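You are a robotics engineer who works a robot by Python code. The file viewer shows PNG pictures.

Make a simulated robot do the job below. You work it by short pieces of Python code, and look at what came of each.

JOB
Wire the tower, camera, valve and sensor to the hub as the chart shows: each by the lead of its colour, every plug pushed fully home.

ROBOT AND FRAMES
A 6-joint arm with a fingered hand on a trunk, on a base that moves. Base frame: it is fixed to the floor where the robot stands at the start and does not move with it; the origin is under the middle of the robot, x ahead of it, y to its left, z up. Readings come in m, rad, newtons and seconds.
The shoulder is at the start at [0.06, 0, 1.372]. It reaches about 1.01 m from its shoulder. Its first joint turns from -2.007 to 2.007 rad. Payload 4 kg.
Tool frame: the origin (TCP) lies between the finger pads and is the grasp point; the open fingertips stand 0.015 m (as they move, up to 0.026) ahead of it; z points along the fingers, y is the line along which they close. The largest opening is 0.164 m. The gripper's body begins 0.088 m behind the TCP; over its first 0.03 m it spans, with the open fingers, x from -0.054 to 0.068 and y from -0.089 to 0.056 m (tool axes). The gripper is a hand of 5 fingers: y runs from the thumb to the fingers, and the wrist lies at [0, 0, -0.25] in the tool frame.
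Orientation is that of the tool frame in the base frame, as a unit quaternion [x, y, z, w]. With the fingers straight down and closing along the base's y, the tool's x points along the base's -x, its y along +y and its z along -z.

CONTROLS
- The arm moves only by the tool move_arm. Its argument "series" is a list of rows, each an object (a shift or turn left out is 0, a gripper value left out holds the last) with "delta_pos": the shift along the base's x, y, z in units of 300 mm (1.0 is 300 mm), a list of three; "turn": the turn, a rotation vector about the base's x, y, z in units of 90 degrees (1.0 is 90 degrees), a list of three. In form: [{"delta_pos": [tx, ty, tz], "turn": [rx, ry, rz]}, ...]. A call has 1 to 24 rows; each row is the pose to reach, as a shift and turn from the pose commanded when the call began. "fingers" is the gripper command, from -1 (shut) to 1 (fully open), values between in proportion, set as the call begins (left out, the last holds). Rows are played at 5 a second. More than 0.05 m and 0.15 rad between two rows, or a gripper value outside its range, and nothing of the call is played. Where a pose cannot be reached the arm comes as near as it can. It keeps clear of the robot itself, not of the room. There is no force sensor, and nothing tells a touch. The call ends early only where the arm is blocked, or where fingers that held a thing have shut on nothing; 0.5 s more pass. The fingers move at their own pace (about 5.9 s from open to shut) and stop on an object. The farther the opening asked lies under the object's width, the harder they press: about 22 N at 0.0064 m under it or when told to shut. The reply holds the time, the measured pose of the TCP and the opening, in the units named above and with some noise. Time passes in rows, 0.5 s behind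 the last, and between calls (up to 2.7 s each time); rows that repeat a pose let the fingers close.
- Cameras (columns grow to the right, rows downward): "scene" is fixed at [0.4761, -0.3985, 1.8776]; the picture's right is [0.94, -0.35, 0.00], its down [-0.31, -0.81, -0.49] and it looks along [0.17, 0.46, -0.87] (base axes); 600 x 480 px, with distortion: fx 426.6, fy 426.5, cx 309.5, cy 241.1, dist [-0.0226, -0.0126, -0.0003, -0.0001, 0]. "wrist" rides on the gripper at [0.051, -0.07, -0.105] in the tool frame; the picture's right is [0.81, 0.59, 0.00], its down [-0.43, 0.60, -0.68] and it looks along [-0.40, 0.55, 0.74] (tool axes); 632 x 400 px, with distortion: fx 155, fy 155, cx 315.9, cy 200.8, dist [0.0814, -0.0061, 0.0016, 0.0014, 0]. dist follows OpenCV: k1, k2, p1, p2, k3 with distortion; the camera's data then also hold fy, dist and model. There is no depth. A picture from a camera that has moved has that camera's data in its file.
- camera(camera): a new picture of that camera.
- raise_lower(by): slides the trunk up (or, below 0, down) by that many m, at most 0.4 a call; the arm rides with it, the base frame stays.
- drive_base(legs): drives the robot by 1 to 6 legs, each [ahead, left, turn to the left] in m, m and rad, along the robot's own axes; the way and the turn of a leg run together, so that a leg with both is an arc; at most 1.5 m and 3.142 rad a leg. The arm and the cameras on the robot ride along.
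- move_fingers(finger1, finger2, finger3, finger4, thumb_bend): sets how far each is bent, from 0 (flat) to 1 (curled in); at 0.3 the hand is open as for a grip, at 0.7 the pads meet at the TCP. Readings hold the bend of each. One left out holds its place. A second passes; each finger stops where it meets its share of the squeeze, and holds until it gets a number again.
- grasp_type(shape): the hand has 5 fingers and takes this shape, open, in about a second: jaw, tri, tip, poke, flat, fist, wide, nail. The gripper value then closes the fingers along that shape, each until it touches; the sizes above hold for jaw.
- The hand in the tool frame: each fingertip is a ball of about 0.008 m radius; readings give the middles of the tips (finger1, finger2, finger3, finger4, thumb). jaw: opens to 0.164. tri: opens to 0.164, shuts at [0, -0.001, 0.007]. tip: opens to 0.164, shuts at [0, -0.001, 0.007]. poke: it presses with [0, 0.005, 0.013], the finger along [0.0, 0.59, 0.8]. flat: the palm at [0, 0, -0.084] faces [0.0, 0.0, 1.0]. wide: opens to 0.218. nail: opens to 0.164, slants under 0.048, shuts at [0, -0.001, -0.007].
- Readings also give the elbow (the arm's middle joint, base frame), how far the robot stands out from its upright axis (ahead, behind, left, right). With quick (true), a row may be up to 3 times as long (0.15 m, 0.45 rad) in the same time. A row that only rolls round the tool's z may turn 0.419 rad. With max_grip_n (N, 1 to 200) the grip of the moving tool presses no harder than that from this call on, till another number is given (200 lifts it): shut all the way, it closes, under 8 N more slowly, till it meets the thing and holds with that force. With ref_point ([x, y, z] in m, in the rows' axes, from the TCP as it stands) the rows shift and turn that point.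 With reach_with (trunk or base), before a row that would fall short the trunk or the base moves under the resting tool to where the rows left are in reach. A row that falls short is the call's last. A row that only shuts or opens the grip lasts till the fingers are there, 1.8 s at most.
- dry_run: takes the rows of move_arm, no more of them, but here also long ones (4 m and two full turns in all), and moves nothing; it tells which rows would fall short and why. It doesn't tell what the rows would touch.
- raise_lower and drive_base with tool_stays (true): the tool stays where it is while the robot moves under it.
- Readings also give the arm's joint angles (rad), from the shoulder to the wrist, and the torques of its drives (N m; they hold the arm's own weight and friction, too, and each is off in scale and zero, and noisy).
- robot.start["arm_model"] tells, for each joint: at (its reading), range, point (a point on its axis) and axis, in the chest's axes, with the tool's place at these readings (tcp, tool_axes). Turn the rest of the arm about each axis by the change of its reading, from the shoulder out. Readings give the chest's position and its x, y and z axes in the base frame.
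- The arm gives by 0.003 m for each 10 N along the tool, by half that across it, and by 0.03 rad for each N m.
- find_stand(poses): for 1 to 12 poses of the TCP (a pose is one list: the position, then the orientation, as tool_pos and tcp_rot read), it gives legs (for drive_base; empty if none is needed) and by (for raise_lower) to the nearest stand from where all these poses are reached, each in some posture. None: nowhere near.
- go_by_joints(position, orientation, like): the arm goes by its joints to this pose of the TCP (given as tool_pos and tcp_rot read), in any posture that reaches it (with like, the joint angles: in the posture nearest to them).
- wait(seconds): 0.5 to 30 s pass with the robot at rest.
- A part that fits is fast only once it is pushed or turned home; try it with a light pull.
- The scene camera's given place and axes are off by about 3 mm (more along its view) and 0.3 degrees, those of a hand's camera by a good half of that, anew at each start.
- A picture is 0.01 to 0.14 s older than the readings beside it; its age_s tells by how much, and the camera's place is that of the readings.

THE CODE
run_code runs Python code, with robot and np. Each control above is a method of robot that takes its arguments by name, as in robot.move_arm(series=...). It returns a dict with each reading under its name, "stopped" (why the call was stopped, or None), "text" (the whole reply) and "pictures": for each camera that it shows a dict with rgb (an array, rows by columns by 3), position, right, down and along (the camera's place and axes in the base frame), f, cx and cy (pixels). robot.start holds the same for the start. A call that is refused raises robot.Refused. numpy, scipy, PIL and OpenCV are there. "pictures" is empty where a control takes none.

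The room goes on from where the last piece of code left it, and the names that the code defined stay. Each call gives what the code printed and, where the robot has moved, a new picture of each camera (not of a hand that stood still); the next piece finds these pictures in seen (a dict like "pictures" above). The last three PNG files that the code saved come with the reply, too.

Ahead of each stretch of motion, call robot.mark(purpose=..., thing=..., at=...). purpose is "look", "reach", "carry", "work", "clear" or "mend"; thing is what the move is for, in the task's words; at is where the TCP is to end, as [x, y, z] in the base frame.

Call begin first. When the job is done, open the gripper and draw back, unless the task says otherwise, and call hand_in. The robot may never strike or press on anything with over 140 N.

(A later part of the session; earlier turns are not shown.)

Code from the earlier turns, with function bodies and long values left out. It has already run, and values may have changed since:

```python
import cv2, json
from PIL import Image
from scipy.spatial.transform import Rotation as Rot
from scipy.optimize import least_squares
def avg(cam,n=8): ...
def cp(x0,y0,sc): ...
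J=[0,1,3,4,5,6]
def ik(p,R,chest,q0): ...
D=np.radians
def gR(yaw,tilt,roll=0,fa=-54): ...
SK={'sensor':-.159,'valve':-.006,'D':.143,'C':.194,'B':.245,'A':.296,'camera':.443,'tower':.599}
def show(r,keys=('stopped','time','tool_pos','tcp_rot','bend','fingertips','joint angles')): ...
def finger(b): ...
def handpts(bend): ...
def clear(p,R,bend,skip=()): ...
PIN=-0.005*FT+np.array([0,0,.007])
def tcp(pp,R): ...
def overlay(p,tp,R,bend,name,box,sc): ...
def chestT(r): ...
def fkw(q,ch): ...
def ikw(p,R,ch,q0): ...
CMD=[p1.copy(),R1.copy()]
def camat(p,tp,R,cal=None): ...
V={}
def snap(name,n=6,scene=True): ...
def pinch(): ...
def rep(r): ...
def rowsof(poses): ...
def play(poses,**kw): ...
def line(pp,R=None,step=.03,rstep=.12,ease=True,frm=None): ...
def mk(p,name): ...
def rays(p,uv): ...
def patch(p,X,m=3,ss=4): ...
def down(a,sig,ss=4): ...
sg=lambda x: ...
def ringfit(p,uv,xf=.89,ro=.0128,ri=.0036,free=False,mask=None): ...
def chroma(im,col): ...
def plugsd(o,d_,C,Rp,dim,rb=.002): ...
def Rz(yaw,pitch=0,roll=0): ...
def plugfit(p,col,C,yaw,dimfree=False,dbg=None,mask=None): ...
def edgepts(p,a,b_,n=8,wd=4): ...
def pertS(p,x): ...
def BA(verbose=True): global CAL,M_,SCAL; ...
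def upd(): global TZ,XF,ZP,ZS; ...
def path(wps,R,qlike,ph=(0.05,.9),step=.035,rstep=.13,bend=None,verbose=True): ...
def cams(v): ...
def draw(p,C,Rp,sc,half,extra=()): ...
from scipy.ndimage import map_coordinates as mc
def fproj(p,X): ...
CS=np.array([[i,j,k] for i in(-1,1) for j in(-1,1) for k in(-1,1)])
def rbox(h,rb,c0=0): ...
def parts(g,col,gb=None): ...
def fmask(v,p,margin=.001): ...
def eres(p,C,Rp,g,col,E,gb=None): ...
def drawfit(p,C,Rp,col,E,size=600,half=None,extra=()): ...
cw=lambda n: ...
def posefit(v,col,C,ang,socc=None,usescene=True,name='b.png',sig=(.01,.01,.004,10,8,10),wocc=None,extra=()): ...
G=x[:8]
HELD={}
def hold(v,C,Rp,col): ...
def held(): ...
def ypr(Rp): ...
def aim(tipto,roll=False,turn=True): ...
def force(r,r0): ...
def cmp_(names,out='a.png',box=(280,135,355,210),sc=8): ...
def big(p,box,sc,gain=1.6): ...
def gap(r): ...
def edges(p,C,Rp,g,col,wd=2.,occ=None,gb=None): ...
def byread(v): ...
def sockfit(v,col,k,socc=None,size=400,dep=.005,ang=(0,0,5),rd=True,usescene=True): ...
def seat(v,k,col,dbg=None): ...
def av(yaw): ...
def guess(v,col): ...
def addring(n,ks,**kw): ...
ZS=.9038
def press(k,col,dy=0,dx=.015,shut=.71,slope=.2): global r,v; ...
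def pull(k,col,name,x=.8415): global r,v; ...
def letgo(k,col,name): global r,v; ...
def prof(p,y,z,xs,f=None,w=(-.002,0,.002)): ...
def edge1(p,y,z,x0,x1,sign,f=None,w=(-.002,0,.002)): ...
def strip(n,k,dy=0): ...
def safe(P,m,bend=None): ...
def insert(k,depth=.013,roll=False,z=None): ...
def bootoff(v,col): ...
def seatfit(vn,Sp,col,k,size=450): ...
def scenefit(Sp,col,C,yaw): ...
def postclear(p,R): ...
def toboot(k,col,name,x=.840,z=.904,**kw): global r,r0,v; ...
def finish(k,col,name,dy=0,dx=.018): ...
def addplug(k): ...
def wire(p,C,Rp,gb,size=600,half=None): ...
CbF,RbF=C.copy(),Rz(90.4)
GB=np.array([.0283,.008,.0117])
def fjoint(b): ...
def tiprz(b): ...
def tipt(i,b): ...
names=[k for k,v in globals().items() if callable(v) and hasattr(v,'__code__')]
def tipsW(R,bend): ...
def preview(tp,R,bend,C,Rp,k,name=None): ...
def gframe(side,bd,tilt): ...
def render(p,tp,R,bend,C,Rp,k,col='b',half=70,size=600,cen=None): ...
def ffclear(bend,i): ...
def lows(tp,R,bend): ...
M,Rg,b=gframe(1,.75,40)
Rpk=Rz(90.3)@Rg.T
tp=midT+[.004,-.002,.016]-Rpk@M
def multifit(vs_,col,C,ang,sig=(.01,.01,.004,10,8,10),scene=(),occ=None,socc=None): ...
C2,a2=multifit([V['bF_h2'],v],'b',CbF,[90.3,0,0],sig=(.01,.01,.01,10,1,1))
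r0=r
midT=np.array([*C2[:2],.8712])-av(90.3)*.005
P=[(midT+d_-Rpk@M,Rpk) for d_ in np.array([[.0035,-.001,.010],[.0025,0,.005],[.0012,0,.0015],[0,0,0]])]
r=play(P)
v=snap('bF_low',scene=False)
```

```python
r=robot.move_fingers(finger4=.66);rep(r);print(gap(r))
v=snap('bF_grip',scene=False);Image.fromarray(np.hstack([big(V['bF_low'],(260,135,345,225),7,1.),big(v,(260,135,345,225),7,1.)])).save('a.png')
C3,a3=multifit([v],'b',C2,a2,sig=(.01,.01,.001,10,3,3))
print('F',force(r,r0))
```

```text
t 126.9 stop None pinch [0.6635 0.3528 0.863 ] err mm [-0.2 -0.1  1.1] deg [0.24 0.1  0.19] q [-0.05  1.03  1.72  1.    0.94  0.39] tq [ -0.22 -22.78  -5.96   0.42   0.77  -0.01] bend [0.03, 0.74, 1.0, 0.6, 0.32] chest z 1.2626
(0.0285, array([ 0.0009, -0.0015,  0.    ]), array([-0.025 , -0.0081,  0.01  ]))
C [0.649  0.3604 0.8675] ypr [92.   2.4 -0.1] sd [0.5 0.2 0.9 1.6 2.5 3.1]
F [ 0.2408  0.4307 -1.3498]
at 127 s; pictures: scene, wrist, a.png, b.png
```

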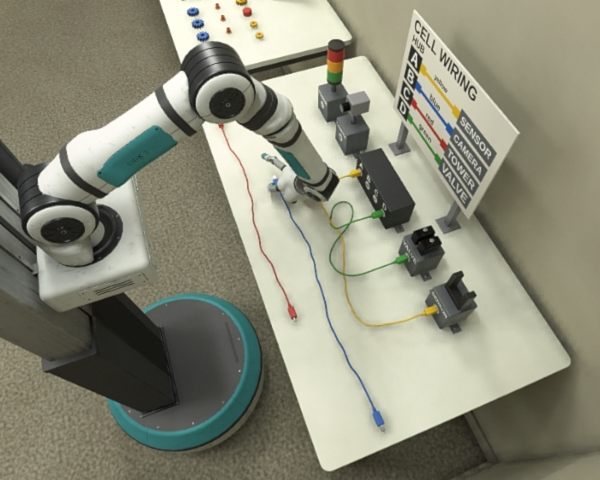

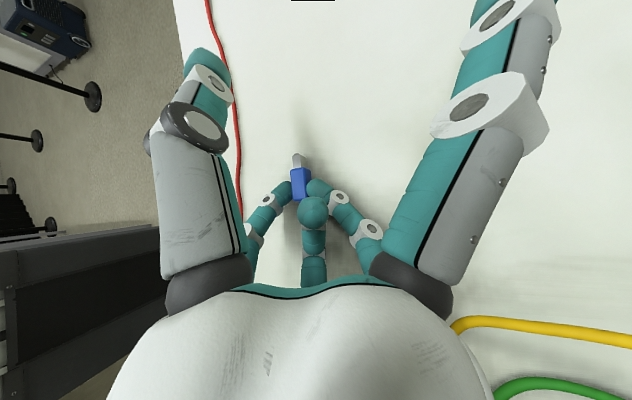

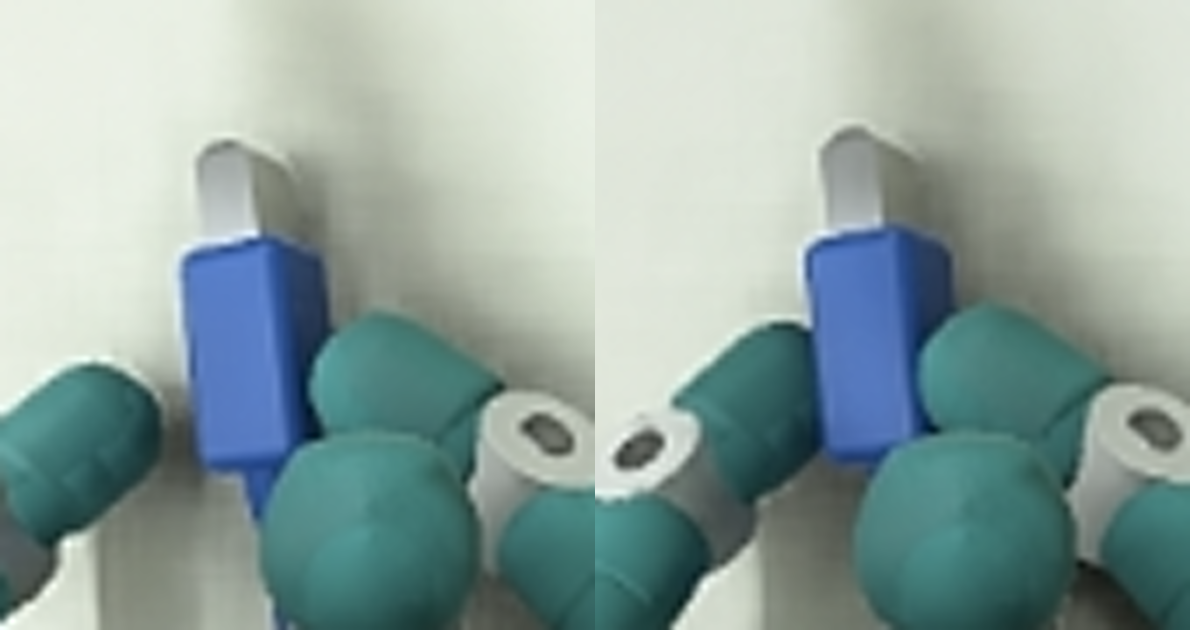

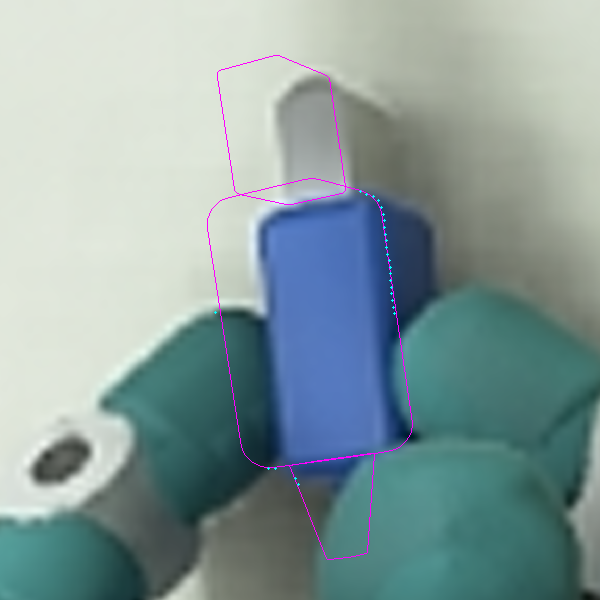

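```python
def bedges(s):
    h=.0074;n1,n2=.0037,.0055
    return {'far':([-.012,s*h,h],[.012,s*h,h]),'mid':([-.004,-s*h,h],[.012,-s*h,h]),'low':([.006,-s*h,-h],[.012,-s*h,-h]),'ftop':([.0146,-.005,h],[.0146,.005,h]),'fside':([.0146,-s*h,-.005],[.0146,-s*h,.005]),
            'rear':([-.0146,-s*.002,h],[-.0146,s*.0055,h]),'nfar':([.017,s*n1,n2],[.023,s*n1,n2]),'nmid':([.017,-s*n1,n2],[.023,-s*n1,n2]),'nlow':([.018,-s*n1,-n2],[.023,-s*n1,-n2])}
def emeas(p,C,Rp,s,wd):
    im=p['rgb'].astype(float);ss=np.arange(-wd-1,wd+1.01,.2);out={}
    for k,(a_,b_) in bedges(s).items():
        A,B=fproj(p,C+np.array([a_,b_])@Rp.T);L=np.linalg.norm(B-A);t=(B-A)/L;n=np.array([t[1],-t[0]]);E=[]
        for f_ in np.linspace(0,1,max(3,int(L/.8))):
            q=A+(B-A)*f_;pr=np.array([mc(im[...,c_],(q+ss[:,None]*n).T[::-1],order=1) for c_ in range(3)]).T;gr=np.gradient(pr,axis=0)
            gm=np.linalg.norm(gr,axis=1);gs=np.convolve(gm,np.ones(5)/5,'same')*(np.abs(ss)<=wd)*np.exp(-(ss/wd)**2/2);j=gs.argmax();k_=slice(max(j-5,0),j+6)
            if gs[j]>1.5: E.append(q+n*(gm[k_]**2@ss[k_])/(gm[k_]**2).sum())
        if E: out[k]=np.array(E)
    return out
def eoff(p,C,Rp,s,E):
    o={};ed=bedges(s)
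    for k,q in E.items():
        A,B=fproj(p,C+np.array(ed[k])@Rp.T);t=(B-A)/np.linalg.norm(B-A);o[k]=(q-A)@[t[1],-t[0]]
    return o
def boxfit(v,C,Rp,s,sig=(.005,.005,.001,6,6,6),bias=None,skip=(),name='b.png'):
    """sig in the plug's own axes: shifts, then turns (deg)"""
    p=cams(v)[0];x=np.zeros(6);bias=BIAS.get(s,{}) if bias is None else bias
    pose=lambda x:(C+Rp@x[:3],Rp@Rot.from_rotvec(D(x[3:])).as_matrix())
    for it in range(6):
        E={k:q for k,q in emeas(p,*pose(x),s,2.2 if it<2 else 1.2).items() if k not in skip}
        f=lambda x:np.concatenate([(e-bias.get(k,0))/.25/np.sqrt(max(1,len(e)/8)) for k,e in eoff(p,*pose(x),s,E).items()]+[x/sig])
        o=least_squares(f,x,x_scale=[1e-3]*3+[2]*3,loss='soft_l1');x=o.x
    sd=np.sqrt(np.diag(np.linalg.inv(o.jac.T@o.jac)));C_,R_=pose(x)
    print('C',C_,'ypr',ypr(R_).round(1),'change',np.round(x*[1e3,1e3,1e3,1,1,1],1),'sd',np.round(sd*[1e3,1e3,1e3,1,1,1],1),'tip',C_+R_[:,0]*GB[0],{k:round(float(np.median(e))-bias.get(k,0),2) for k,e in eoff(p,C_,R_,s,E).items()})
    if name:
        ims=[drawfit(p,C_,R_,'b',[(0,q,0) for e in E.values() for q in e])]
        if 'S' in v: ims.append(drawfit(cams(v)[1],C_,R_,'b',[],half=16))
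        Image.fromarray(np.hstack(ims)).save(name)
    return C_,R_
BIAS={}
for n_ in('bF_h3','bF_low'):
    p=cams(V[n_])[0];Rq=Rz(90.4);Cq=np.array([.6502 if n_=='bF_h3' else .6498,.3574,.8672]);e=eoff(p,Cq,Rq,1,emeas(p,Cq,Rq,1,1.5));print({k:round(float(np.median(x_)),2) for k,x_ in e.items()})
BIAS[1]={k:round(float(np.median(x_)),2) for k,x_ in e.items()}
C3,Rp3=boxfit(v,np.array([.654,.359,.8672]),Rz(90),1,sig=(.005,.005,.0004,6,6,6))
T=np.array(r['fingertips'])@CMD[1].T+CMD[0];print('tips in plug frame',((T[[1,3]]-C3)@Rp3*1e3).round(1))
```

```text
{'far': -0.23, 'mid': 1.03, 'low': 0.36, 'ftop': 0.16, 'fside': 0.85, 'rear': -0.07, 'nfar': 0.64, 'nmid': -0.13, 'nlow': -1.15}
{'far': -0.41, 'mid': 1.21, 'low': 0.36, 'ftop': 0.25, 'fside': 1.05, 'rear': -0.31, 'nfar': 0.5, 'nmid': -0.1, 'nlow': -0.12}
C [0.6558 0.3574 0.8694] ypr [ 98.6 -12.1   6.3] change [-1.6 -1.8  2.2  5.3 12.5  7.9] sd [0.3 0.6 1.  0.7 1.4 0.8] tip [0.6517 0.3848 0.8634] {'far': 0.29, 'mid': -0.36, 'low': -0.26, 'ftop': 0.24, 'fside': -0.4, 'rear': -0.11, 'nfar': -0.07, 'nmid': 0.23, 'nlow': 0.56}
tips in plug frame [[ -6.4 -10.2   2.5]
 [  0.3  17.   -2.9]]
at 127 s; pictures: b.png
```

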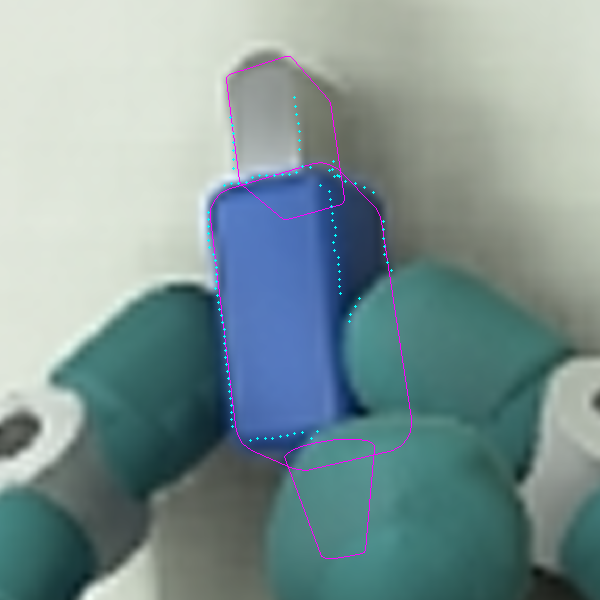

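```python
def rays(p,uv):
    K=np.array([[p['f'],0,p['cx']],[0,p.get('fy',p['f']),p['cy']],[0,0,1]]);n=cv2.undistortPoints(uv.reshape(-1,1,2).astype(float),K,np.array(p['dist'],float)).reshape(-1,2)
    d_=n[:,:1]*np.array(p['right'])+n[:,1:]*np.array(p['down'])+np.array(p['along']);return d_/np.linalg.norm(d_,axis=1)[:,None]
BG=np.array([.015,.008,.008,.0018])
def sdbox(X,h,rb):
    q=np.abs(X)-(h-rb);m=np.maximum(q,0);return np.linalg.norm(m,axis=1)+np.minimum(q.max(1),0)-rb,m*np.sign(X)
def cast(o,d_,h,rb):
    t1=(-h-o)/d_;t2=(h-o)/d_;t=np.minimum(t1,t2).max(1);t=np.minimum(t,np.maximum(t1,t2).min(1)+.002)-.003;t=np.maximum(t,np.linalg.norm(o)-.03);best=np.full(len(t),1.);tb=t.copy()
    for i in range(22):
        s,_=sdbox(o+d_*t[:,None],h-.0003,rb-.0003);u=s<best;best=np.where(u,s,best);tb=np.where(u,t,tb);t=t+np.minimum(s*1.15,.004)
    _,n=sdbox(o+d_*tb[:,None],h,rb);n/=np.linalg.norm(n,axis=1)[:,None]+1e-12
    return np.clip(1-best/.0006,0,1),n
def shadefit(v,C,Rp,sig=(.005,.005,.001,6,6,6),free=False,name='b.png',cam=0,ss=2,wsig=None):
    p=cams(v)[cam];U=fproj(p,C+(CS*BG[:3])@Rp.T);x0,y0=np.floor(U.min(0)-5).astype(int);x1,y1=np.ceil(U.max(0)+6).astype(int);im=p['rgb'][y0:y1,x0:x1].astype(float);H,W=im.shape[:2]
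    gx,gy=np.meshgrid(x0-.5+(np.arange(W*ss)+.5)/ss,y0-.5+(np.arange(H*ss)+.5)/ss);d_=rays(p,np.c_[gx.ravel(),gy.ravel()])
    teal=(im[...,1]-im[...,0]>12)&(im[...,2]-im[...,1]<.6*(im[...,1]-im[...,0]));obs=im[...,2]-im[...,1]
    Tt=np.array(v['r']['fingertips'])@v['R'].T+v['tp'];occ=np.zeros((H,W),bool);yy,xx=np.mgrid[y0:y1,x0:x1]
    for X in Tt:
        dist=np.linalg.norm(X-p['position'])
        if dist<np.linalg.norm(C-p['position'])-.003 and (X-p['position'])@p['along']>0:
            u=fproj(p,X[None])[0];occ|=np.hypot(xx-u[0],yy-u[1])<p['f']*.0095/dist+(2.5 if cam==0 else .5)
    ub=fproj(p,(C-Rp[:,0]*.0205)[None])[0];occ|=np.hypot(xx-ub[0],yy-ub[1])<p['f']*.0065/np.linalg.norm(C-p['position']);m=~occ
    pose=lambda x:(C+Rp@x[:3],Rp@Rot.from_rotvec(D(x[3:6])).as_matrix())
    def model(x,bl):
        C_,R_=pose(x);g=BG+(x[6:] if free else 0);a,n=cast(R_.T@(p['position']-C_),d_@R_,g[:3],g[3])
        B=np.c_[a,a[:,None]*n,a*n[:,1]**2].reshape(H*ss,W*ss,-1);B=cv2.GaussianBlur(B,(0,0),bl*ss).reshape(H,ss,W,ss,-1).mean((1,3));return np.dstack([B,np.ones((H,W))])
    x=np.zeros(10 if free else 6);sg_=np.r_[sig,[.001]*4] if free else np.array(sig)
    for bl in(1.5,.7):
        ob=cv2.GaussianBlur(obs,(0,0),np.sqrt(bl**2-.35**2))
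        def f(x):
            A=model(x,bl)[m];c_=np.linalg.lstsq(np.vstack([A,np.diag([0,.3,.1,.3,.5,0])]),np.r_[ob[m],np.zeros(6)],rcond=None)[0];f.c=c_;return np.r_[(A@c_-ob[m])/8,x/sg_]
        sc=np.array([1e-3]*3+[2]*3+[1e-3]*4)[:len(x)]
        for it in range(8):
            e=f(x);Jc=np.array([(f(x+np.eye(len(x))[i]*sc[i]*.1)-e)/(sc[i]*.1) for i in range(len(x))]).T;x=x-np.linalg.lstsq(Jc*sc,e,rcond=None)[0]*sc
    e=f(x);sd=np.sqrt(np.diag(np.linalg.inv(Jc.T@Jc)));C_,R_=pose(x);k_=np.array([1e3]*3+[1]*3+[1e3]*4)[:len(x)]
    print('C',C_,'ypr',ypr(R_).round(1),'change',np.round(x*k_,1),'sd',np.round(sd*k_,1),'tip',C_+R_[:,0]*GB[0],'rms',round(8*np.sqrt(np.mean(e**2)),1))
    if name:
        mo=model(x,.7)@f.c;g3=lambda a:cv2.resize(np.dstack([np.clip(a,0,255).astype(np.uint8)]*3),(int(600*W/H),600),interpolation=cv2.INTER_NEAREST)
        Image.fromarray(np.hstack([drawfit(p,C_,R_,'b',[]),g3((ob*2+40)*m),g3(128+4*(ob-mo)*m)])).save(name)
    return C_,R_
_=shadefit(V['bF_h2'],C2,Rz(90.4),sig=(.005,.005,.0001,.2,.2,6),free=True,name='a.png')
_=shadefit(V['bF_low'],C2,Rz(90.4),sig=(.005,.005,.0001,.2,.2,6),free=True,name='b.png')
_=shadefit(V['bF_h3'],C2,Rz(90.4),sig=(.005,.005,.0001,.2,.2,6),free=True,name='c.png')
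```

```text
C [0.6503 0.3571 0.8672] ypr [90.2 -0.   0. ] change [-0.2 -0.1  0.   0.   0.  -0.2  0.4  0.6  2.2  2.9] sd [0.2 0.2 0.1 0.2 0.2 0.3 0.2 0.3 0.5 0.3] tip [0.6502 0.3854 0.8672] rms 3.4
C [0.6495 0.3574 0.8672] ypr [89.6  0.   0. ] change [ 0.1  0.7  0.   0.  -0.  -0.8  0.9  0.7  0.9  3.3] sd [0.1 0.1 0.1 0.2 0.2 0.3 0.1 0.1 0.2 0.2] tip [0.6497 0.3857 0.8672] rms 4.1
C [0.65   0.3576 0.8672] ypr [90.4  0.1  0. ] change [ 0.3  0.2  0.   0.  -0.1  0.   0.8  0.7  1.6  3.7] sd [0.1 0.2 0.1 0.2 0.2 0.4 0.1 0.1 0.3 0.2] tip [0.6498 0.3859 0.8673] rms 3.5
at 127 s; pictures: a.png, b.png, c.png
```

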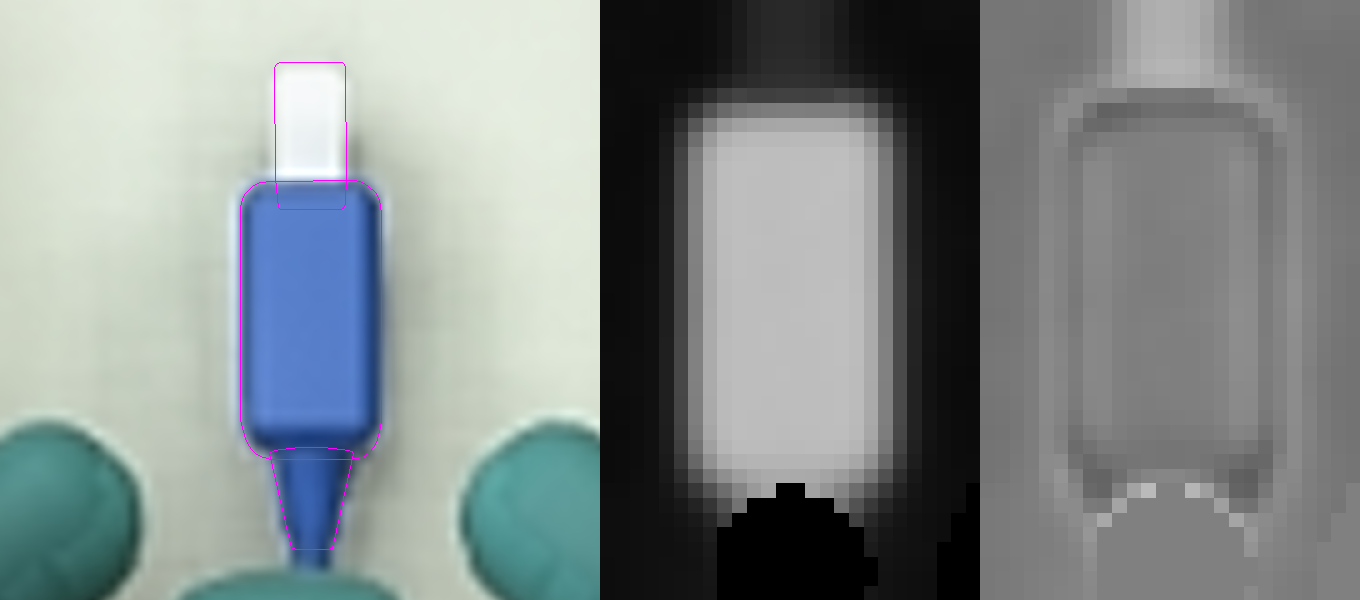

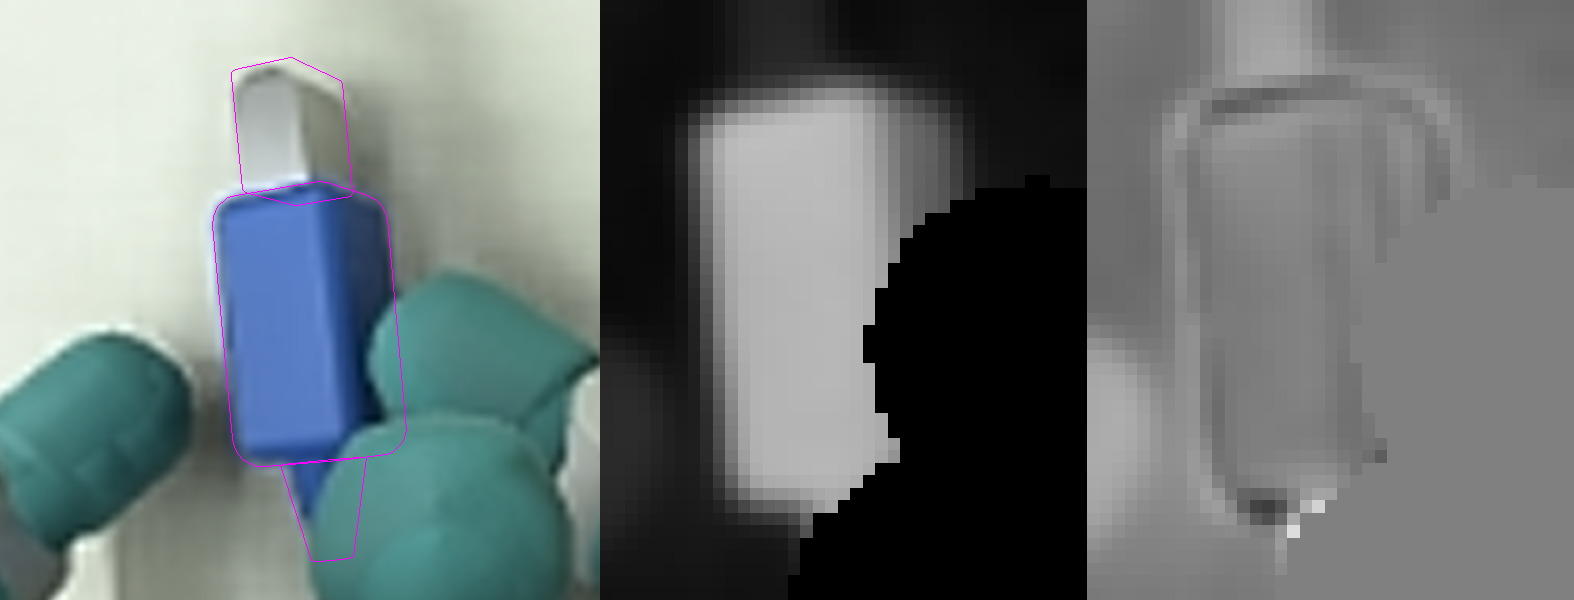

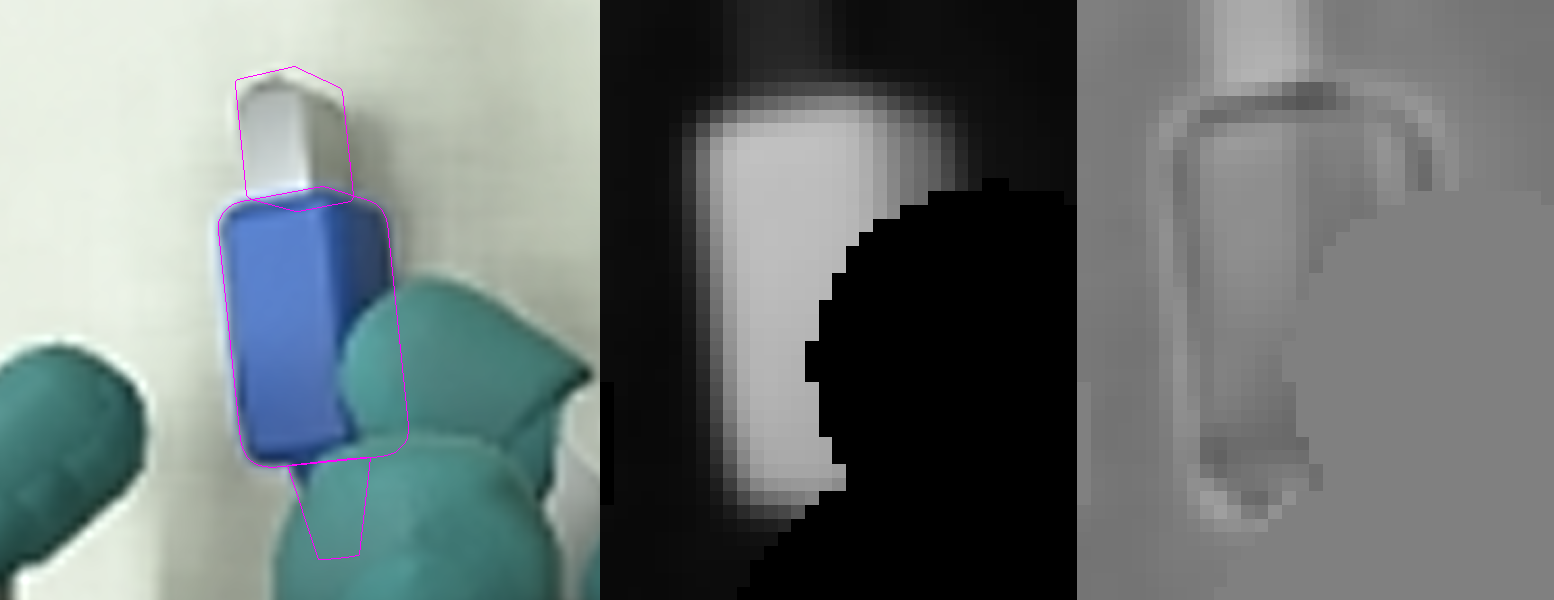

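```python
BG=np.array([.0158,.0087,.0092,.005])
def bedges(s):
    h=.0074;n1,n2=.0037,.0055
    return {'far':([.004,s*h,h],[.012,s*h,h]),'far2':([-.011,s*h,h],[-.003,s*h,h]),'mid':([.002,-s*h,h],[.012,-s*h,h]),'low':([.007,-s*h,-h],[.012,-s*h,-h]),'ftop':([.0146,-.005,h],[.0146,.005,h]),'fside':([.0146,-s*h,-.005],[.0146,-s*h,.005]),
            'rear':([-.0146,0,h],[-.0146,s*.0055,h]),'nfar':([.017,s*n1,n2],[.023,s*n1,n2]),'nmid':([.017,-s*n1,n2],[.023,-s*n1,n2]),'nlow':([.018,-s*n1,-n2],[.023,-s*n1,-n2])}
def emeas(p,C,Rp,s,wd):
    im=p['rgb'].astype(float)@[.3,.59,.11];ss=np.arange(-wd-1,wd+1.01,.2);out={}
    for k,(a_,b_) in bedges(s).items():
        A,B=fproj(p,C+np.array([a_,b_])@Rp.T);L=np.linalg.norm(B-A);t=(B-A)/L;n=np.array([t[1],-t[0]]);E=[]
        for f_ in np.linspace(0,1,max(3,int(L/.8))):
            q=A+(B-A)*f_;gm=np.abs(np.gradient(mc(im,(q+ss[:,None]*n).T[::-1],order=1)))
            gs=np.convolve(gm,np.ones(5)/5,'same')*(np.abs(ss)<=wd)*np.exp(-(ss/wd)**2/2);j=gs.argmax();k_=slice(max(j-5,0),j+6)
            if gs[j]>1.2: E.append(q+n*(gm[k_]**2@ss[k_])/(gm[k_]**2).sum())
        if E: out[k]=np.array(E)
    return out
def boxfit(v,C,Rp,s,sig=(.005,.005,.001,6,6,6),bias=None,skip=('nlow',),name='b.png',init=None):
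    """sig in the plug's own axes: shifts, then turns (deg)"""
    p=cams(v)[0];x=np.zeros(6) if init is None else np.r_[Rp.T@(init[0]-C),np.degrees(Rot.from_matrix(Rp.T@init[1]).as_rotvec())];bias=BIAS.get(s,{}) if bias is None else bias
    pose=lambda x:(C+Rp@x[:3],Rp@Rot.from_rotvec(D(x[3:])).as_matrix());rb=lambda e:e/(1+e*e/2)**.25
    for it in range(6):
        E={k:q for k,q in emeas(p,*pose(x),s,2.2 if it<2 else 1.8).items() if k not in skip}
        f=lambda x:np.concatenate([rb((e-bias.get(k,0))/.25)/np.sqrt(max(1,len(e)/3)) for k,e in eoff(p,*pose(x),s,E).items()]+[x/sig])
        o=least_squares(f,x,x_scale=[1e-3]*3+[2]*3);x=o.x
    sd=np.sqrt(np.diag(np.linalg.inv(o.jac.T@o.jac)));C_,R_=pose(x)
    print('C',C_,'ypr',ypr(R_).round(1),'change',np.round(x*[1e3,1e3,1e3,1,1,1],1),'sd',np.round(sd*[1e3,1e3,1e3,1,1,1],1),'tip',C_+R_[:,0]*GB[0],{k:round(float(np.median(e))-bias.get(k,0),2) for k,e in eoff(p,C_,R_,s,E).items()})
    if name:
        ims=[drawfit(p,C_,R_,'b',[(0,q,0) for e in E.values() for q in e])]
        if 'S' in v: ims.append(drawfit(cams(v)[1],C_,R_,'b',[],half=16))
        Image.fromarray(np.hstack(ims)).save(name)
    return C_,R_
for n_ in('bF_h3','bF_low'):
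    p=cams(V[n_])[0];Rq=Rz(90.2);Cq=np.array([.6501 if n_=='bF_h3' else .6497,.3574,.8672]);e=eoff(p,Cq,Rq,1,emeas(p,Cq,Rq,1,1.8));print({k:round(float(np.median(x_)),2) for k,x_ in e.items()})
BIAS[1]={k:round(float(np.median(x_)),2) for k,x_ in e.items()}
C0=np.array([.654,.359,.8672]);i0=shadefit(v,C0,Rz(90),sig=(.005,.005,.0003,1,1,6),name='a.png')
C3,Rp3=boxfit(v,C0,Rz(90),1,sig=(.005,.005,.001,6,6,6),init=i0)
T=np.array(r['fingertips'])@CMD[1].T+CMD[0];print('tips in plug frame',((T[[1,3]]-C3)@Rp3*1e3).round(1))
```

```text
{'far': -0.37, 'far2': -0.42, 'mid': 1.16, 'low': 0.26, 'ftop': 0.13, 'fside': 0.8, 'rear': -0.03, 'nfar': 0.66, 'nmid': -0.16, 'nlow': -1.24}
{'far': -0.4, 'far2': -0.6, 'mid': 1.31, 'low': 0.29, 'ftop': 0.23, 'fside': 1.03, 'rear': -0.01, 'nfar': 0.48, 'nmid': -0.14, 'nlow': -0.61}
C [0.6538 0.3581 0.867 ] ypr [87.8  0.4  0.6] change [-0.9  0.2 -0.2  0.6 -0.4 -2.1] sd [0.1 0.2 0.3 0.7 0.8 0.5] tip [0.6548 0.3863 0.8672] rms 5.2
C [0.6539 0.3584 0.8661] ypr [ 95.8 -10.1   0.6] change [-0.6  0.1 -1.1  0.1 10.1  5.8] sd [0.2 0.4 0.8 0.8 1.4 0.9] tip [0.6511 0.3861 0.8612] {'far': 0.23, 'far2': -0.08, 'mid': -0.02, 'low': 0.02, 'ftop': 0.37, 'fside': -0.02, 'rear': -0.3, 'nfar': 0.13, 'nmid': -0.04}
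tips in plug frame [[ -7.5 -12.4   4.8]
 [ -2.2  15.4   1.6]]
at 127 s; pictures: a.png, b.png
```

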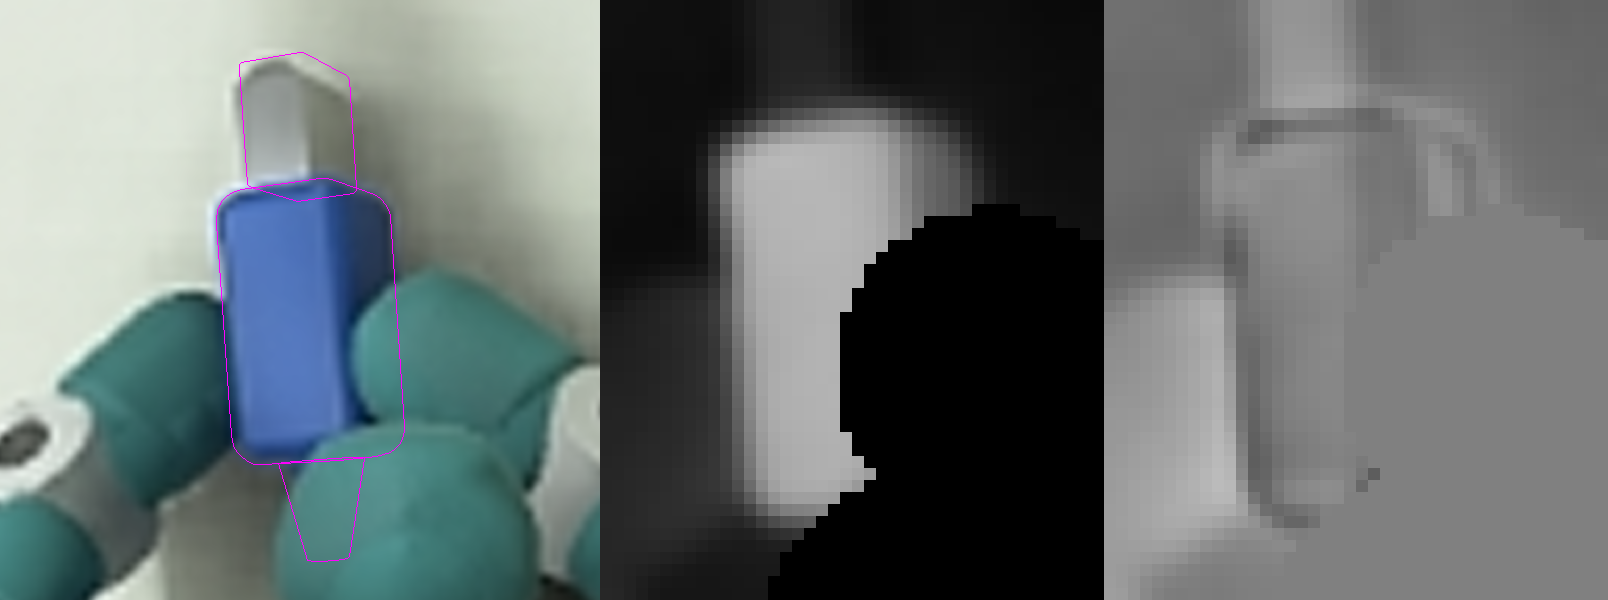

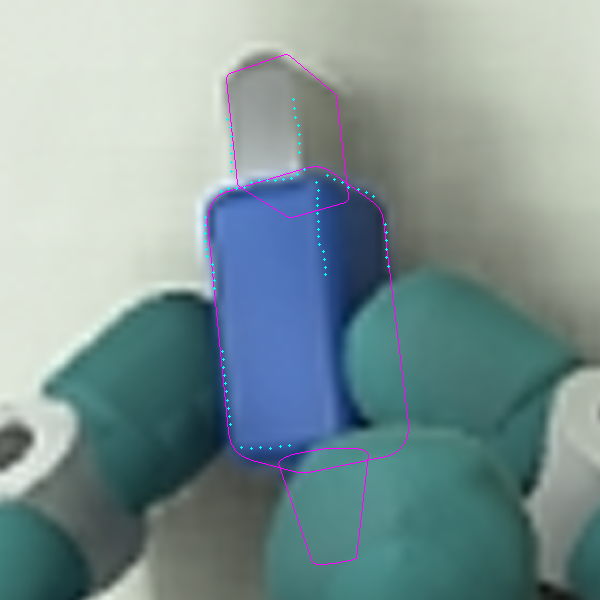

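```python
C3,Rp3=boxfit(v,C0,Rz(90),1,sig=(.005,.005,.0005,3,1.5,6),init=i0,skip=('nlow','rear','far2'))
T=np.array(r['fingertips'])@CMD[1].T+CMD[0];print('tips in plug frame',((T[[1,3]]-C3)@Rp3*1e3).round(1))
hold(v,C3,Rp3,'b')
def aimr(tipto,roll):
    R=Rz(0,0,roll)@HELD['R'].T;tp=np.array(tipto)-R@(HELD['C']+HELD['R'][:,0]*HELD['L']);return tp+R@PIN,R
BB=[0,.75,1,.605,.29]
for x_ in(-.06,-.045,-.03,-.015,0,.009,.013):
    pp,R=aimr([XF+x_,SK['camera'],ZS],-90);print(x_,pp,clear(tcp(pp,R),R,BB)[:5])
pp,R=aimr([XF-.018,SK['camera'],ZS+.002],-90)
print(ikw(tcp(pp,R),R,chestT(r),[-.74,1.39,0,1.07,1.69,-1.28,.55]))
print(robot.start['arm_model'])
```

```text
C [0.6543 0.3581 0.8671] ypr [90.4 -0.3  0.3] change [-0.9 -0.3 -0.1  0.3  0.3  0.4] sd [0.2 0.3 0.5 0.8 1.2 0.9] tip [0.6541 0.3864 0.867 ] {'far': -0.1, 'mid': 0.03, 'low': 0.07, 'ftop': 0.04, 'fside': -0.06, 'nfar': -0.04, 'nmid': -0.01}
tips in plug frame [[ -5.1 -12.7   5. ]
 [ -3.1  15.5   1. ]]
-0.06 [0.7903 0.4246 0.913 ] [(0.0029, 'table', 'f4_5'), (0.0314, 'camera', 'f5_17'), (0.0363, 'lens', 'f1_17'), (0.0471, 'tower', 'f5_17'), (0.0533, 'camhead', 'f1_17')]
-0.045 [0.8053 0.4246 0.913 ] [(0.0029, 'table', 'f4_5'), (0.0206, 'camera', 'f5_17'), (0.0267, 'lens', 'f1_17'), (0.0396, 'tower', 'f5_16'), (0.0397, 'camhead', 'f1_17')]
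-0.03 [0.8203 0.4246 0.913 ] [(0.0029, 'table', 'f4_5'), (0.0151, 'camera', 'f5_17'), (0.0218, 'lens', 'f1_17'), (0.0272, 'camhead', 'f1_17'), (0.0331, 'tower', 'f5_11')]
-0.015 [0.8353 0.4246 0.913 ] [(0.0029, 'table', 'f4_5'), (0.015, 'camera', 'f5_17'), (0.0176, 'camhead', 'f1_17'), (0.0216, 'lens', 'f1_17'), (0.026, 'tower', 'f5_11')]
0 [0.8503 0.4246 0.913 ] [(0.0029, 'table', 'f4_5'), (0.0146, 'camhead', 'f1_17'), (0.015, 'camera', 'f5_17'), (0.0204, 'tower', 'f5_8'), (0.0216, 'lens', 'f1_17')]
0.009 [0.8593 0.4246 0.913 ] [(0.0029, 'table', 'f4_5'), (0.0146, 'camhead', 'f1_17'), (0.015, 'camera', 'f5_17'), (0.0168, 'tower', 'f5_7'), (0.0216, 'lens', 'f1_17')]
0.013 [0.8633 0.4246 0.913 ] [(0.0029, 'table', 'f4_5'), (0.0125, 'camera', 'f4_17'), (0.0146, 'camhead', 'f1_17'), (0.0146, 'tower', 'f5_5'), (0.0218, 'lens', 'f1_17')]
(array([-0.7813,  1.4582,  0.    ,  1.0114,  1.7161, -1.4137,  0.5939]), np.float64(0.0023499618783835207))
{'at': [0.5414, 0.21188, 0.0, 2.05163, -0.00017, 0.87808, -2.1122], 'range': [[-1.95477, 1.95477], [-0.31416, 2.70526], [0.0, 0.0], [0.03491, 2.56563], [-2.86234, 2.86234], [-1.41372, 1.41372], [-3.00197, 3.00197]], 'point': [[0.0588, -0.0001, -0.0996], [0.0587, -0.0001, 0.0004], [0.0777, -0.0116, 0.1039], [0.1546, -0.058, 0.3372], [0.2613, -0.1221, 0.2846], [0.4427, -0.2311, 0.1093], [0.4428, -0.2312, 0.0393]], 'axis': [[0.0009, 0.0001, -1.0], [0.5154, 0.857, 0.0006], [0.0, 0.0, 0.0], [0.5154, 0.857, 0.0006], [0.6601, -0.3966, -0.638], [0.5153, 0.857, 0.0004], [0.0009, 0.0, -1.0]], 'slides': [False, False, False, False, False, False, False], 'tcp': [0.443, -0.2312, -0.1408], 'tool_axes': [[-1.0, 0.0, -0.0009], [0.0, 1.0, 0.0], [0.0009, 0.0, -1.0]]}
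at 127 s; pictures: b.png
```

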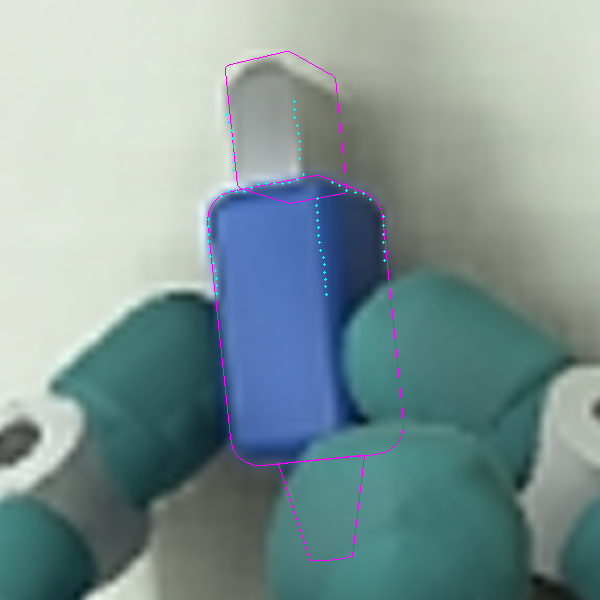

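```python
def ikshift(tp,R,sh,q0): return ikw(np.array(tp)-sh,R,chestT(r),q0)
pp,R=aimr([XF+.009,SK['camera'],ZS],-88);pp2,_=aimr([XF-.06,SK['camera'],ZS+.01],-88)
for sh in ([0,0,0],[0,0,.05],[0,0,.1],[0,0,-.1],[0,0,-.2],[0,.05,0],[0,.1,0],[0,.15,0],[-.05,0,0],[.05,0,0],[-.05,.1,0]):
    o=[ikshift(tcp(p_,R),R,sh,[-.74,1.39,0,1.07,1.69,-1.28,.55]) for p_ in(pp,pp2)];print(sh,[(q[J].round(2).tolist(),round(e,4)) for q,e in o])
print(r['text'])
```

```text
[0, 0, 0] [([-0.75, 1.51, 0.89, 1.72, -1.39, 0.54], np.float64(0.0)), ([-0.83, 1.35, 1.21, 1.75, -1.41, 0.71], np.float64(0.0))]
[0, 0, 0.05] [([-0.75, 1.68, 0.69, 1.72, -1.39, 0.51], np.float64(0.0)), ([-0.83, 1.49, 1.07, 1.75, -1.41, 0.72], np.float64(0.0))]
[0, 0, 0.1] [([-0.75, 1.97, 0.26, 1.75, -1.41, 0.37], np.float64(0.0015)), ([-0.83, 1.65, 0.9, 1.75, -1.41, 0.7], np.float64(0.0))]
[0, 0, -0.1] [([-0.75, 1.25, 1.12, 1.72, -1.39, 0.51], np.float64(0.0)), ([-0.83, 1.11, 1.39, 1.76, -1.41, 0.65], np.float64(0.0022))]
[0, 0, -0.2] [([-0.75, 1.04, 1.24, 1.74, -1.41, 0.42], np.float64(0.0)), ([-0.82, 0.88, 1.51, 1.77, -1.41, 0.54], np.float64(0.0082))]
[0, 0.05, 0] [([-0.69, 1.42, 1.1, 1.65, -1.34, 0.65], np.float64(0.0)), ([-0.77, 1.29, 1.37, 1.68, -1.37, 0.8], np.float64(0.0))]
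[0, 0.1, 0] [([-0.63, 1.35, 1.25, 1.57, -1.3, 0.75], np.float64(0.0)), ([-0.7, 1.24, 1.51, 1.6, -1.33, 0.89], np.float64(0.0))]
[0, 0.15, 0] [([-0.56, 1.3, 1.38, 1.49, -1.27, 0.83], np.float64(0.0)), ([-0.63, 1.2, 1.62, 1.51, -1.31, 0.97], np.float64(0.0))]
[-0.05, 0, 0] [([-0.7, 1.68, 0.53, 1.72, -1.38, 0.35], np.float64(0.0)), ([-0.77, 1.44, 1.01, 1.72, -1.4, 0.59], np.float64(0.0))]
[0.05, 0, 0] [([-0.81, 1.41, 1.11, 1.74, -1.4, 0.67], np.float64(0.0)), ([-0.89, 1.28, 1.37, 1.79, -1.41, 0.81], np.float64(0.0029))]
[-0.05, 0.1, 0] [([-0.58, 1.44, 1.04, 1.57, -1.27, 0.62], np.float64(0.0)), ([-0.65, 1.3, 1.35, 1.58, -1.31, 0.79], np.float64(0.0))]
time: 126.9
tool_pos: [0.6664, 0.3517, 0.8721]
tcp_rot: [0.907, 0.178, -0.046, -0.379]
gripper_width: 0.1106
shape: fingers
bend: [0.03, 0.74, 1.0, 0.6, 0.32]
fingertips: [[0.1114, -0.0357, -0.0101], [0.0009, -0.0015, 0.0], [0.0121, -0.0164, -0.0478], [-0.025, -0.0081, 0.01], [0.0003, -0.0925, 0.0061]]
joint angles: [-0.049, 1.028, 0.0, 1.724, 1.0, 0.942, 0.393]
joint torques: [-0.22, -22.78, 0.64, -5.96, 0.42, 0.77, -0.01]
elbow: [0.5281, 0.1738, 1.4073]
trunk travel left (down, up): [-0.79, 0.2]
robot x, y, heading: [0.1517, 0.1591, -0.003]
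stands out: [0.634, 0.311, 0.308, 0.308]
chest position: [0.1509, 0.1608, 1.2626]
chest axes: [[1.0, -0.0013, -0.0018], [0.0013, 1.0, -0.001], [0.0018, 0.001, 1.0]]
at 127 s; pictures: none, as the robot has not moved
```

```python
def qat(tp,R,sh,q0):
    q,e=ikshift(tp,R,sh,q0);return q[J].round(2).tolist() if e<1e-4 else 'X%.3f'%e
M2,Rg2,b2=gframe(-1,.75,43)
for sh in ([0,.08,0],[0,.12,0],[0,.16,0],[0,.2,0],[0,.12,.05],[0,.12,-.05]):
    print(sh)
    pp,R=aimr([XF-.03,SK['camera'],ZS],-88);print('  camera',qat(tcp(pp,R),R,sh,[-.7,1.3,0,1.3,1.6,-1.3,.7]),'yaw-10',qat(tcp(pp,Rz(-10)@R),Rz(-10)@R,sh,[-.7,1.3,0,1.3,1.6,-1.3,.7]))
    R=Rz(0,0,88)@Rg2.T;print('  B',qat(np.array([XF-.03,SK['B'],ZS])-R@M2,R,sh,[.18,1.14,0,1.74,2.14,1.12,.86]))
    R=Rz(-100)@Rg2.T;print('  bN',qat(np.array([.66,-.17,.871])-R@M2,R,sh,[.6,1.1,0,1.5,1.7,-.62,1.55]),qat(np.array([.66,-.17,.871])-R@M2,R,sh,[.6,1.1,0,1.5,-1.4,.62,-1.55]))
    R=gR(0,45)
    for k,q0 in(('valve',[.36,.9,0,1.9,-.6,-.45,2.8]),('valve',[.36,.9,0,1.9,2.4,.45,-.2]),('D',[0,1,0,1.9,0,-.5,2.5]),('C',[0,1,0,1.9,0,-.5,2.5]),('B',[0,1,0,1.9,0,-.5,2.5]),('B',[0,1,0,1.9,2.8,.5,-.5]),('camera',[-.45,1,0,1.7,1,-.45,1.9]),('tower',[-.7,1.2,0,1.3,1.7,-.5,1.2])): print('  ',k,qat(tcp([.85,SK[k],ZS],R),R,sh,q0),end='')
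    print()
```

```text
[0, 0.08, 0]
  camera [-0.7, 1.32, 1.34, 1.62, -1.33, 0.8] yaw-10 X0.006
  B [0.35, 1.2, 1.64, 1.94, 1.21, 0.87]
  bN [0.42, 1.2, 1.34, 2.08, -1.0, 1.24] [0.42, 1.2, 1.34, -1.06, 1.0, -1.9]
   valve X0.004   valve [0.5, 0.96, 1.72, 2.19, 0.43, -0.08]   D [0.23, 0.89, 1.9, -0.38, -0.45, 2.7]   C [0.12, 0.88, 1.93, -0.2, -0.46, 2.61]   B [0.01, 0.87, 1.94, -0.02, -0.46, 2.52]   B X0.023   camera [-0.39, 0.92, 1.82, 0.69, -0.43, 2.15]   tower [-0.63, 1.03, 1.54, 1.33, -0.44, 1.69]
[0, 0.12, 0]
  camera [-0.64, 1.28, 1.44, 1.55, -1.31, 0.87] yaw-10 [-0.64, 1.35, 1.25, 1.73, -1.4, 0.75]
  B [0.43, 1.22, 1.59, 1.86, 1.22, 0.91]
  bN [0.48, 1.24, 1.25, 2.07, -0.99, 1.17] [0.48, 1.24, 1.26, -1.07, 0.99, -1.97]
   valve X0.014   valve [0.56, 0.99, 1.64, 2.01, 0.43, 0.04]   D [0.31, 0.9, 1.87, -0.53, -0.44, 2.78]   C [0.2, 0.89, 1.91, -0.34, -0.45, 2.68]   B [0.1, 0.88, 1.93, -0.16, -0.46, 2.59]   B X0.010   camera [-0.31, 0.9, 1.86, 0.53, -0.44, 2.25]   tower [-0.57, 0.99, 1.63, 1.15, -0.43, 1.82]
[0, 0.16, 0]
  camera [-0.58, 1.25, 1.53, 1.48, -1.29, 0.93] yaw-10 [-0.58, 1.31, 1.36, 1.67, -1.36, 0.81]
  B [0.49, 1.24, 1.52, 1.78, 1.24, 0.96]
  bN [0.54, 1.29, 1.15, 2.07, -0.98, 1.1] [0.54, 1.29, 1.15, -1.07, 0.98, -2.05]
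   valve X0.025   valve [0.62, 1.03, 1.56, 1.84, 0.44, 0.18]   D [0.38, 0.92, 1.82, -0.68, -0.43, 2.87]   C [0.29, 0.9, 1.88, -0.49, -0.44, 2.76]   B [0.18, 0.88, 1.92, -0.3, -0.45, 2.66]   B [0.18, 0.88, 1.91, 2.84, 0.45, -0.48]   camera [-0.23, 0.89, 1.9, 0.38, -0.45, 2.33]   tower [-0.51, 0.96, 1.71, 0.98, -0.43, 1.95]
[0, 0.2, 0]
  camera [-0.51, 1.22, 1.61, 1.4, -1.27, 0.98] yaw-10 [-0.52, 1.28, 1.45, 1.61, -1.33, 0.87]
  B [0.56, 1.27, 1.44, 1.7, 1.25, 1.02]
  bN [0.59, 1.35, 1.03, 2.08, -0.99, 1.0] [0.59, 1.34, 1.03, -1.06, 0.99, -2.14]
   valve X0.036   valve [0.68, 1.07, 1.45, 1.67, 0.46, 0.32]   D [0.45, 0.94, 1.76, -0.85, -0.43, 2.98]   C [0.36, 0.91, 1.83, -0.64, -0.44, 2.85]   B [0.27, 0.89, 1.89, -0.45, -0.45, 2.73]   B [0.27, 0.89, 1.88, 2.69, 0.44, -0.41]   camera [-0.15, 0.88, 1.92, 0.24, -0.45, 2.4]   tower [-0.44, 0.94, 1.78, 0.81, -0.43, 2.07]
[0, 0.12, 0.05]
  camera [-0.64, 1.41, 1.33, 1.55, -1.31, 0.88] yaw-10 [-0.64, 1.49, 1.12, 1.73, -1.39, 0.76]
  B [0.43, 1.35, 1.48, 1.87, 1.23, 0.89]
  bN [0.48, 1.37, 1.15, 2.05, -0.98, 1.2] [0.48, 1.37, 1.15, -1.09, 0.98, -1.94]
   valve X0.007   valve [0.56, 1.11, 1.57, 2.1, 0.46, -0.06]   D [0.31, 1.03, 1.8, -0.47, -0.49, 2.72]   C [0.2, 1.01, 1.84, -0.3, -0.51, 2.63]   B [0.1, 1.01, 1.86, -0.14, -0.52, 2.57]   B X0.013   camera [-0.31, 1.03, 1.8, 0.47, -0.49, 2.31]   tower [-0.57, 1.11, 1.56, 1.06, -0.45, 1.93]
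[0, 0.12, -0.05]
  camera [-0.64, 1.15, 1.54, 1.56, -1.31, 0.83] yaw-10 [-0.64, 1.22, 1.36, 1.74, -1.4, 0.73]
  B [0.43, 1.09, 1.68, 1.84, 1.21, 0.95]
  bN [0.48, 1.13, 1.33, 2.09, -1.01, 1.14] [0.48, 1.13, 1.33, -1.05, 1.01, -2.01]
   valve X0.024   valve [0.56, 0.88, 1.7, 1.88, 0.41, 0.19]   D [0.31, 0.78, 1.92, -0.62, -0.38, 2.88]   C [0.2, 0.76, 1.96, -0.4, -0.38, 2.74]   B [0.1, 0.75, 1.99, -0.19, -0.38, 2.62]   B X0.007   camera [-0.31, 0.78, 1.92, 0.62, -0.38, 2.15]   tower [-0.57, 0.88, 1.68, 1.28, -0.41, 1.68]
at 127 s; pictures: none, as the robot has not moved
```

```python
print(names[:60])
p=avg('wrist',20);rs=p['rs'];print(rs[0].keys() if isinstance(rs[0],dict) else rs[0])
```

```text
['c', 'crop', 'least_squares', 'Kof', 'Rc', 'ray', 'proj', 'onplane', 'tri', 'avg', 'cp', 'w', 'b', 'd', 'ortho', 'top', 'fk', 'ik', 'gR', 'e', 'show', 'tiprz', 'finger', 'handpts', 'clear', 'tcp', 'overlay', 'chestT', 'fkw', 'ikw', '_', 'camat', 'snap', 'pinch', 'rep', 'rowsof', 'play', 'line', 'mk', 'rays', 'patch', 'down', 'sg', 'ringfit', 'w2', 'w3', 'h', 'chroma', 'plugsd', 'Rz', 'plugfit', 'gh', 'gv', 'edgepts', 'pertS', 'BA', 'upd', 'gd', 'path', 'cams']
dict_keys(['stopped', 'text', 'taken', 'pictures'])
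at 127 s; pictures: none, as the robot has not moved
```

```python
print(np.std([x_['pictures']['wrist']['position'] for x_ in rs],axis=0))
pp,R=aimr([XF-.02,SK['camera'],ZS],-88)
robot.mark(purpose='carry',thing='blue plug to the camera',at=tcp(pp,R).tolist())
p=cams(V['bF_grip'])[0];e=eoff(p,C3,Rp3,1,emeas(p,C3,Rp3,1,1.8));BH={k:round(float(np.median(x_)),2) for k,x_ in e.items()};print(BH)
r=play(line(pinch()+[0,0,.045],step=.014));print(gap(r))
v=snap('bF_up');C,Rp,tip=held();print(C,ypr(Rp))
C4,Rp4=boxfit(v,C,Rp,1,bias=BH,skip=('nlow','rear'))
Image.fromarray(np.hstack([big(V['bF_grip'],(260,135,345,225),7,1.),big(v,(260,135,345,225),7,1.)])).save('a.png')
```

```text
[0. 0. 0.]
{'far': -0.5, 'far2': -0.78, 'mid': 1.37, 'low': 0.36, 'ftop': 0.26, 'fside': 0.97, 'rear': -0.5, 'nfar': 0.44, 'nmid': -0.15}
t 128.3 stop None pinch [0.6635 0.3528 0.908 ] err mm [ 0.4 -0.8  0.7] deg [ 0.15 -0.03  0.15] q [-0.05  0.92  1.78  0.97  0.97  0.44] tq [ -0.08 -21.9   -6.36   0.41   1.08  -0.01] bend [0.03, 0.74, 1.0, 0.6, 0.3] chest z 1.2626
(0.0292, array([0.0007, 0.0024, 0.001 ]), array([-0.025 , -0.0081,  0.01  ]))
[0.6543 0.3581 0.9121] [90.4059 -0.2945  0.339 ]
C [0.654  0.3569 0.911 ] ypr [82.9  0.   3.3] change [-1.1  0.3 -1.1  2.9 -0.5 -7.5] sd [0.3 0.4 0.7 0.8 1.8 1. ] tip [0.6575 0.385  0.911 ] {'far': 0.0, 'far2': -0.03, 'mid': 0.16, 'low': 0.16, 'ftop': 0.25, 'fside': -0.27, 'nfar': -0.16, 'nmid': -0.01}
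at 128 s; pictures: scene, wrist, b.png, a.png
```

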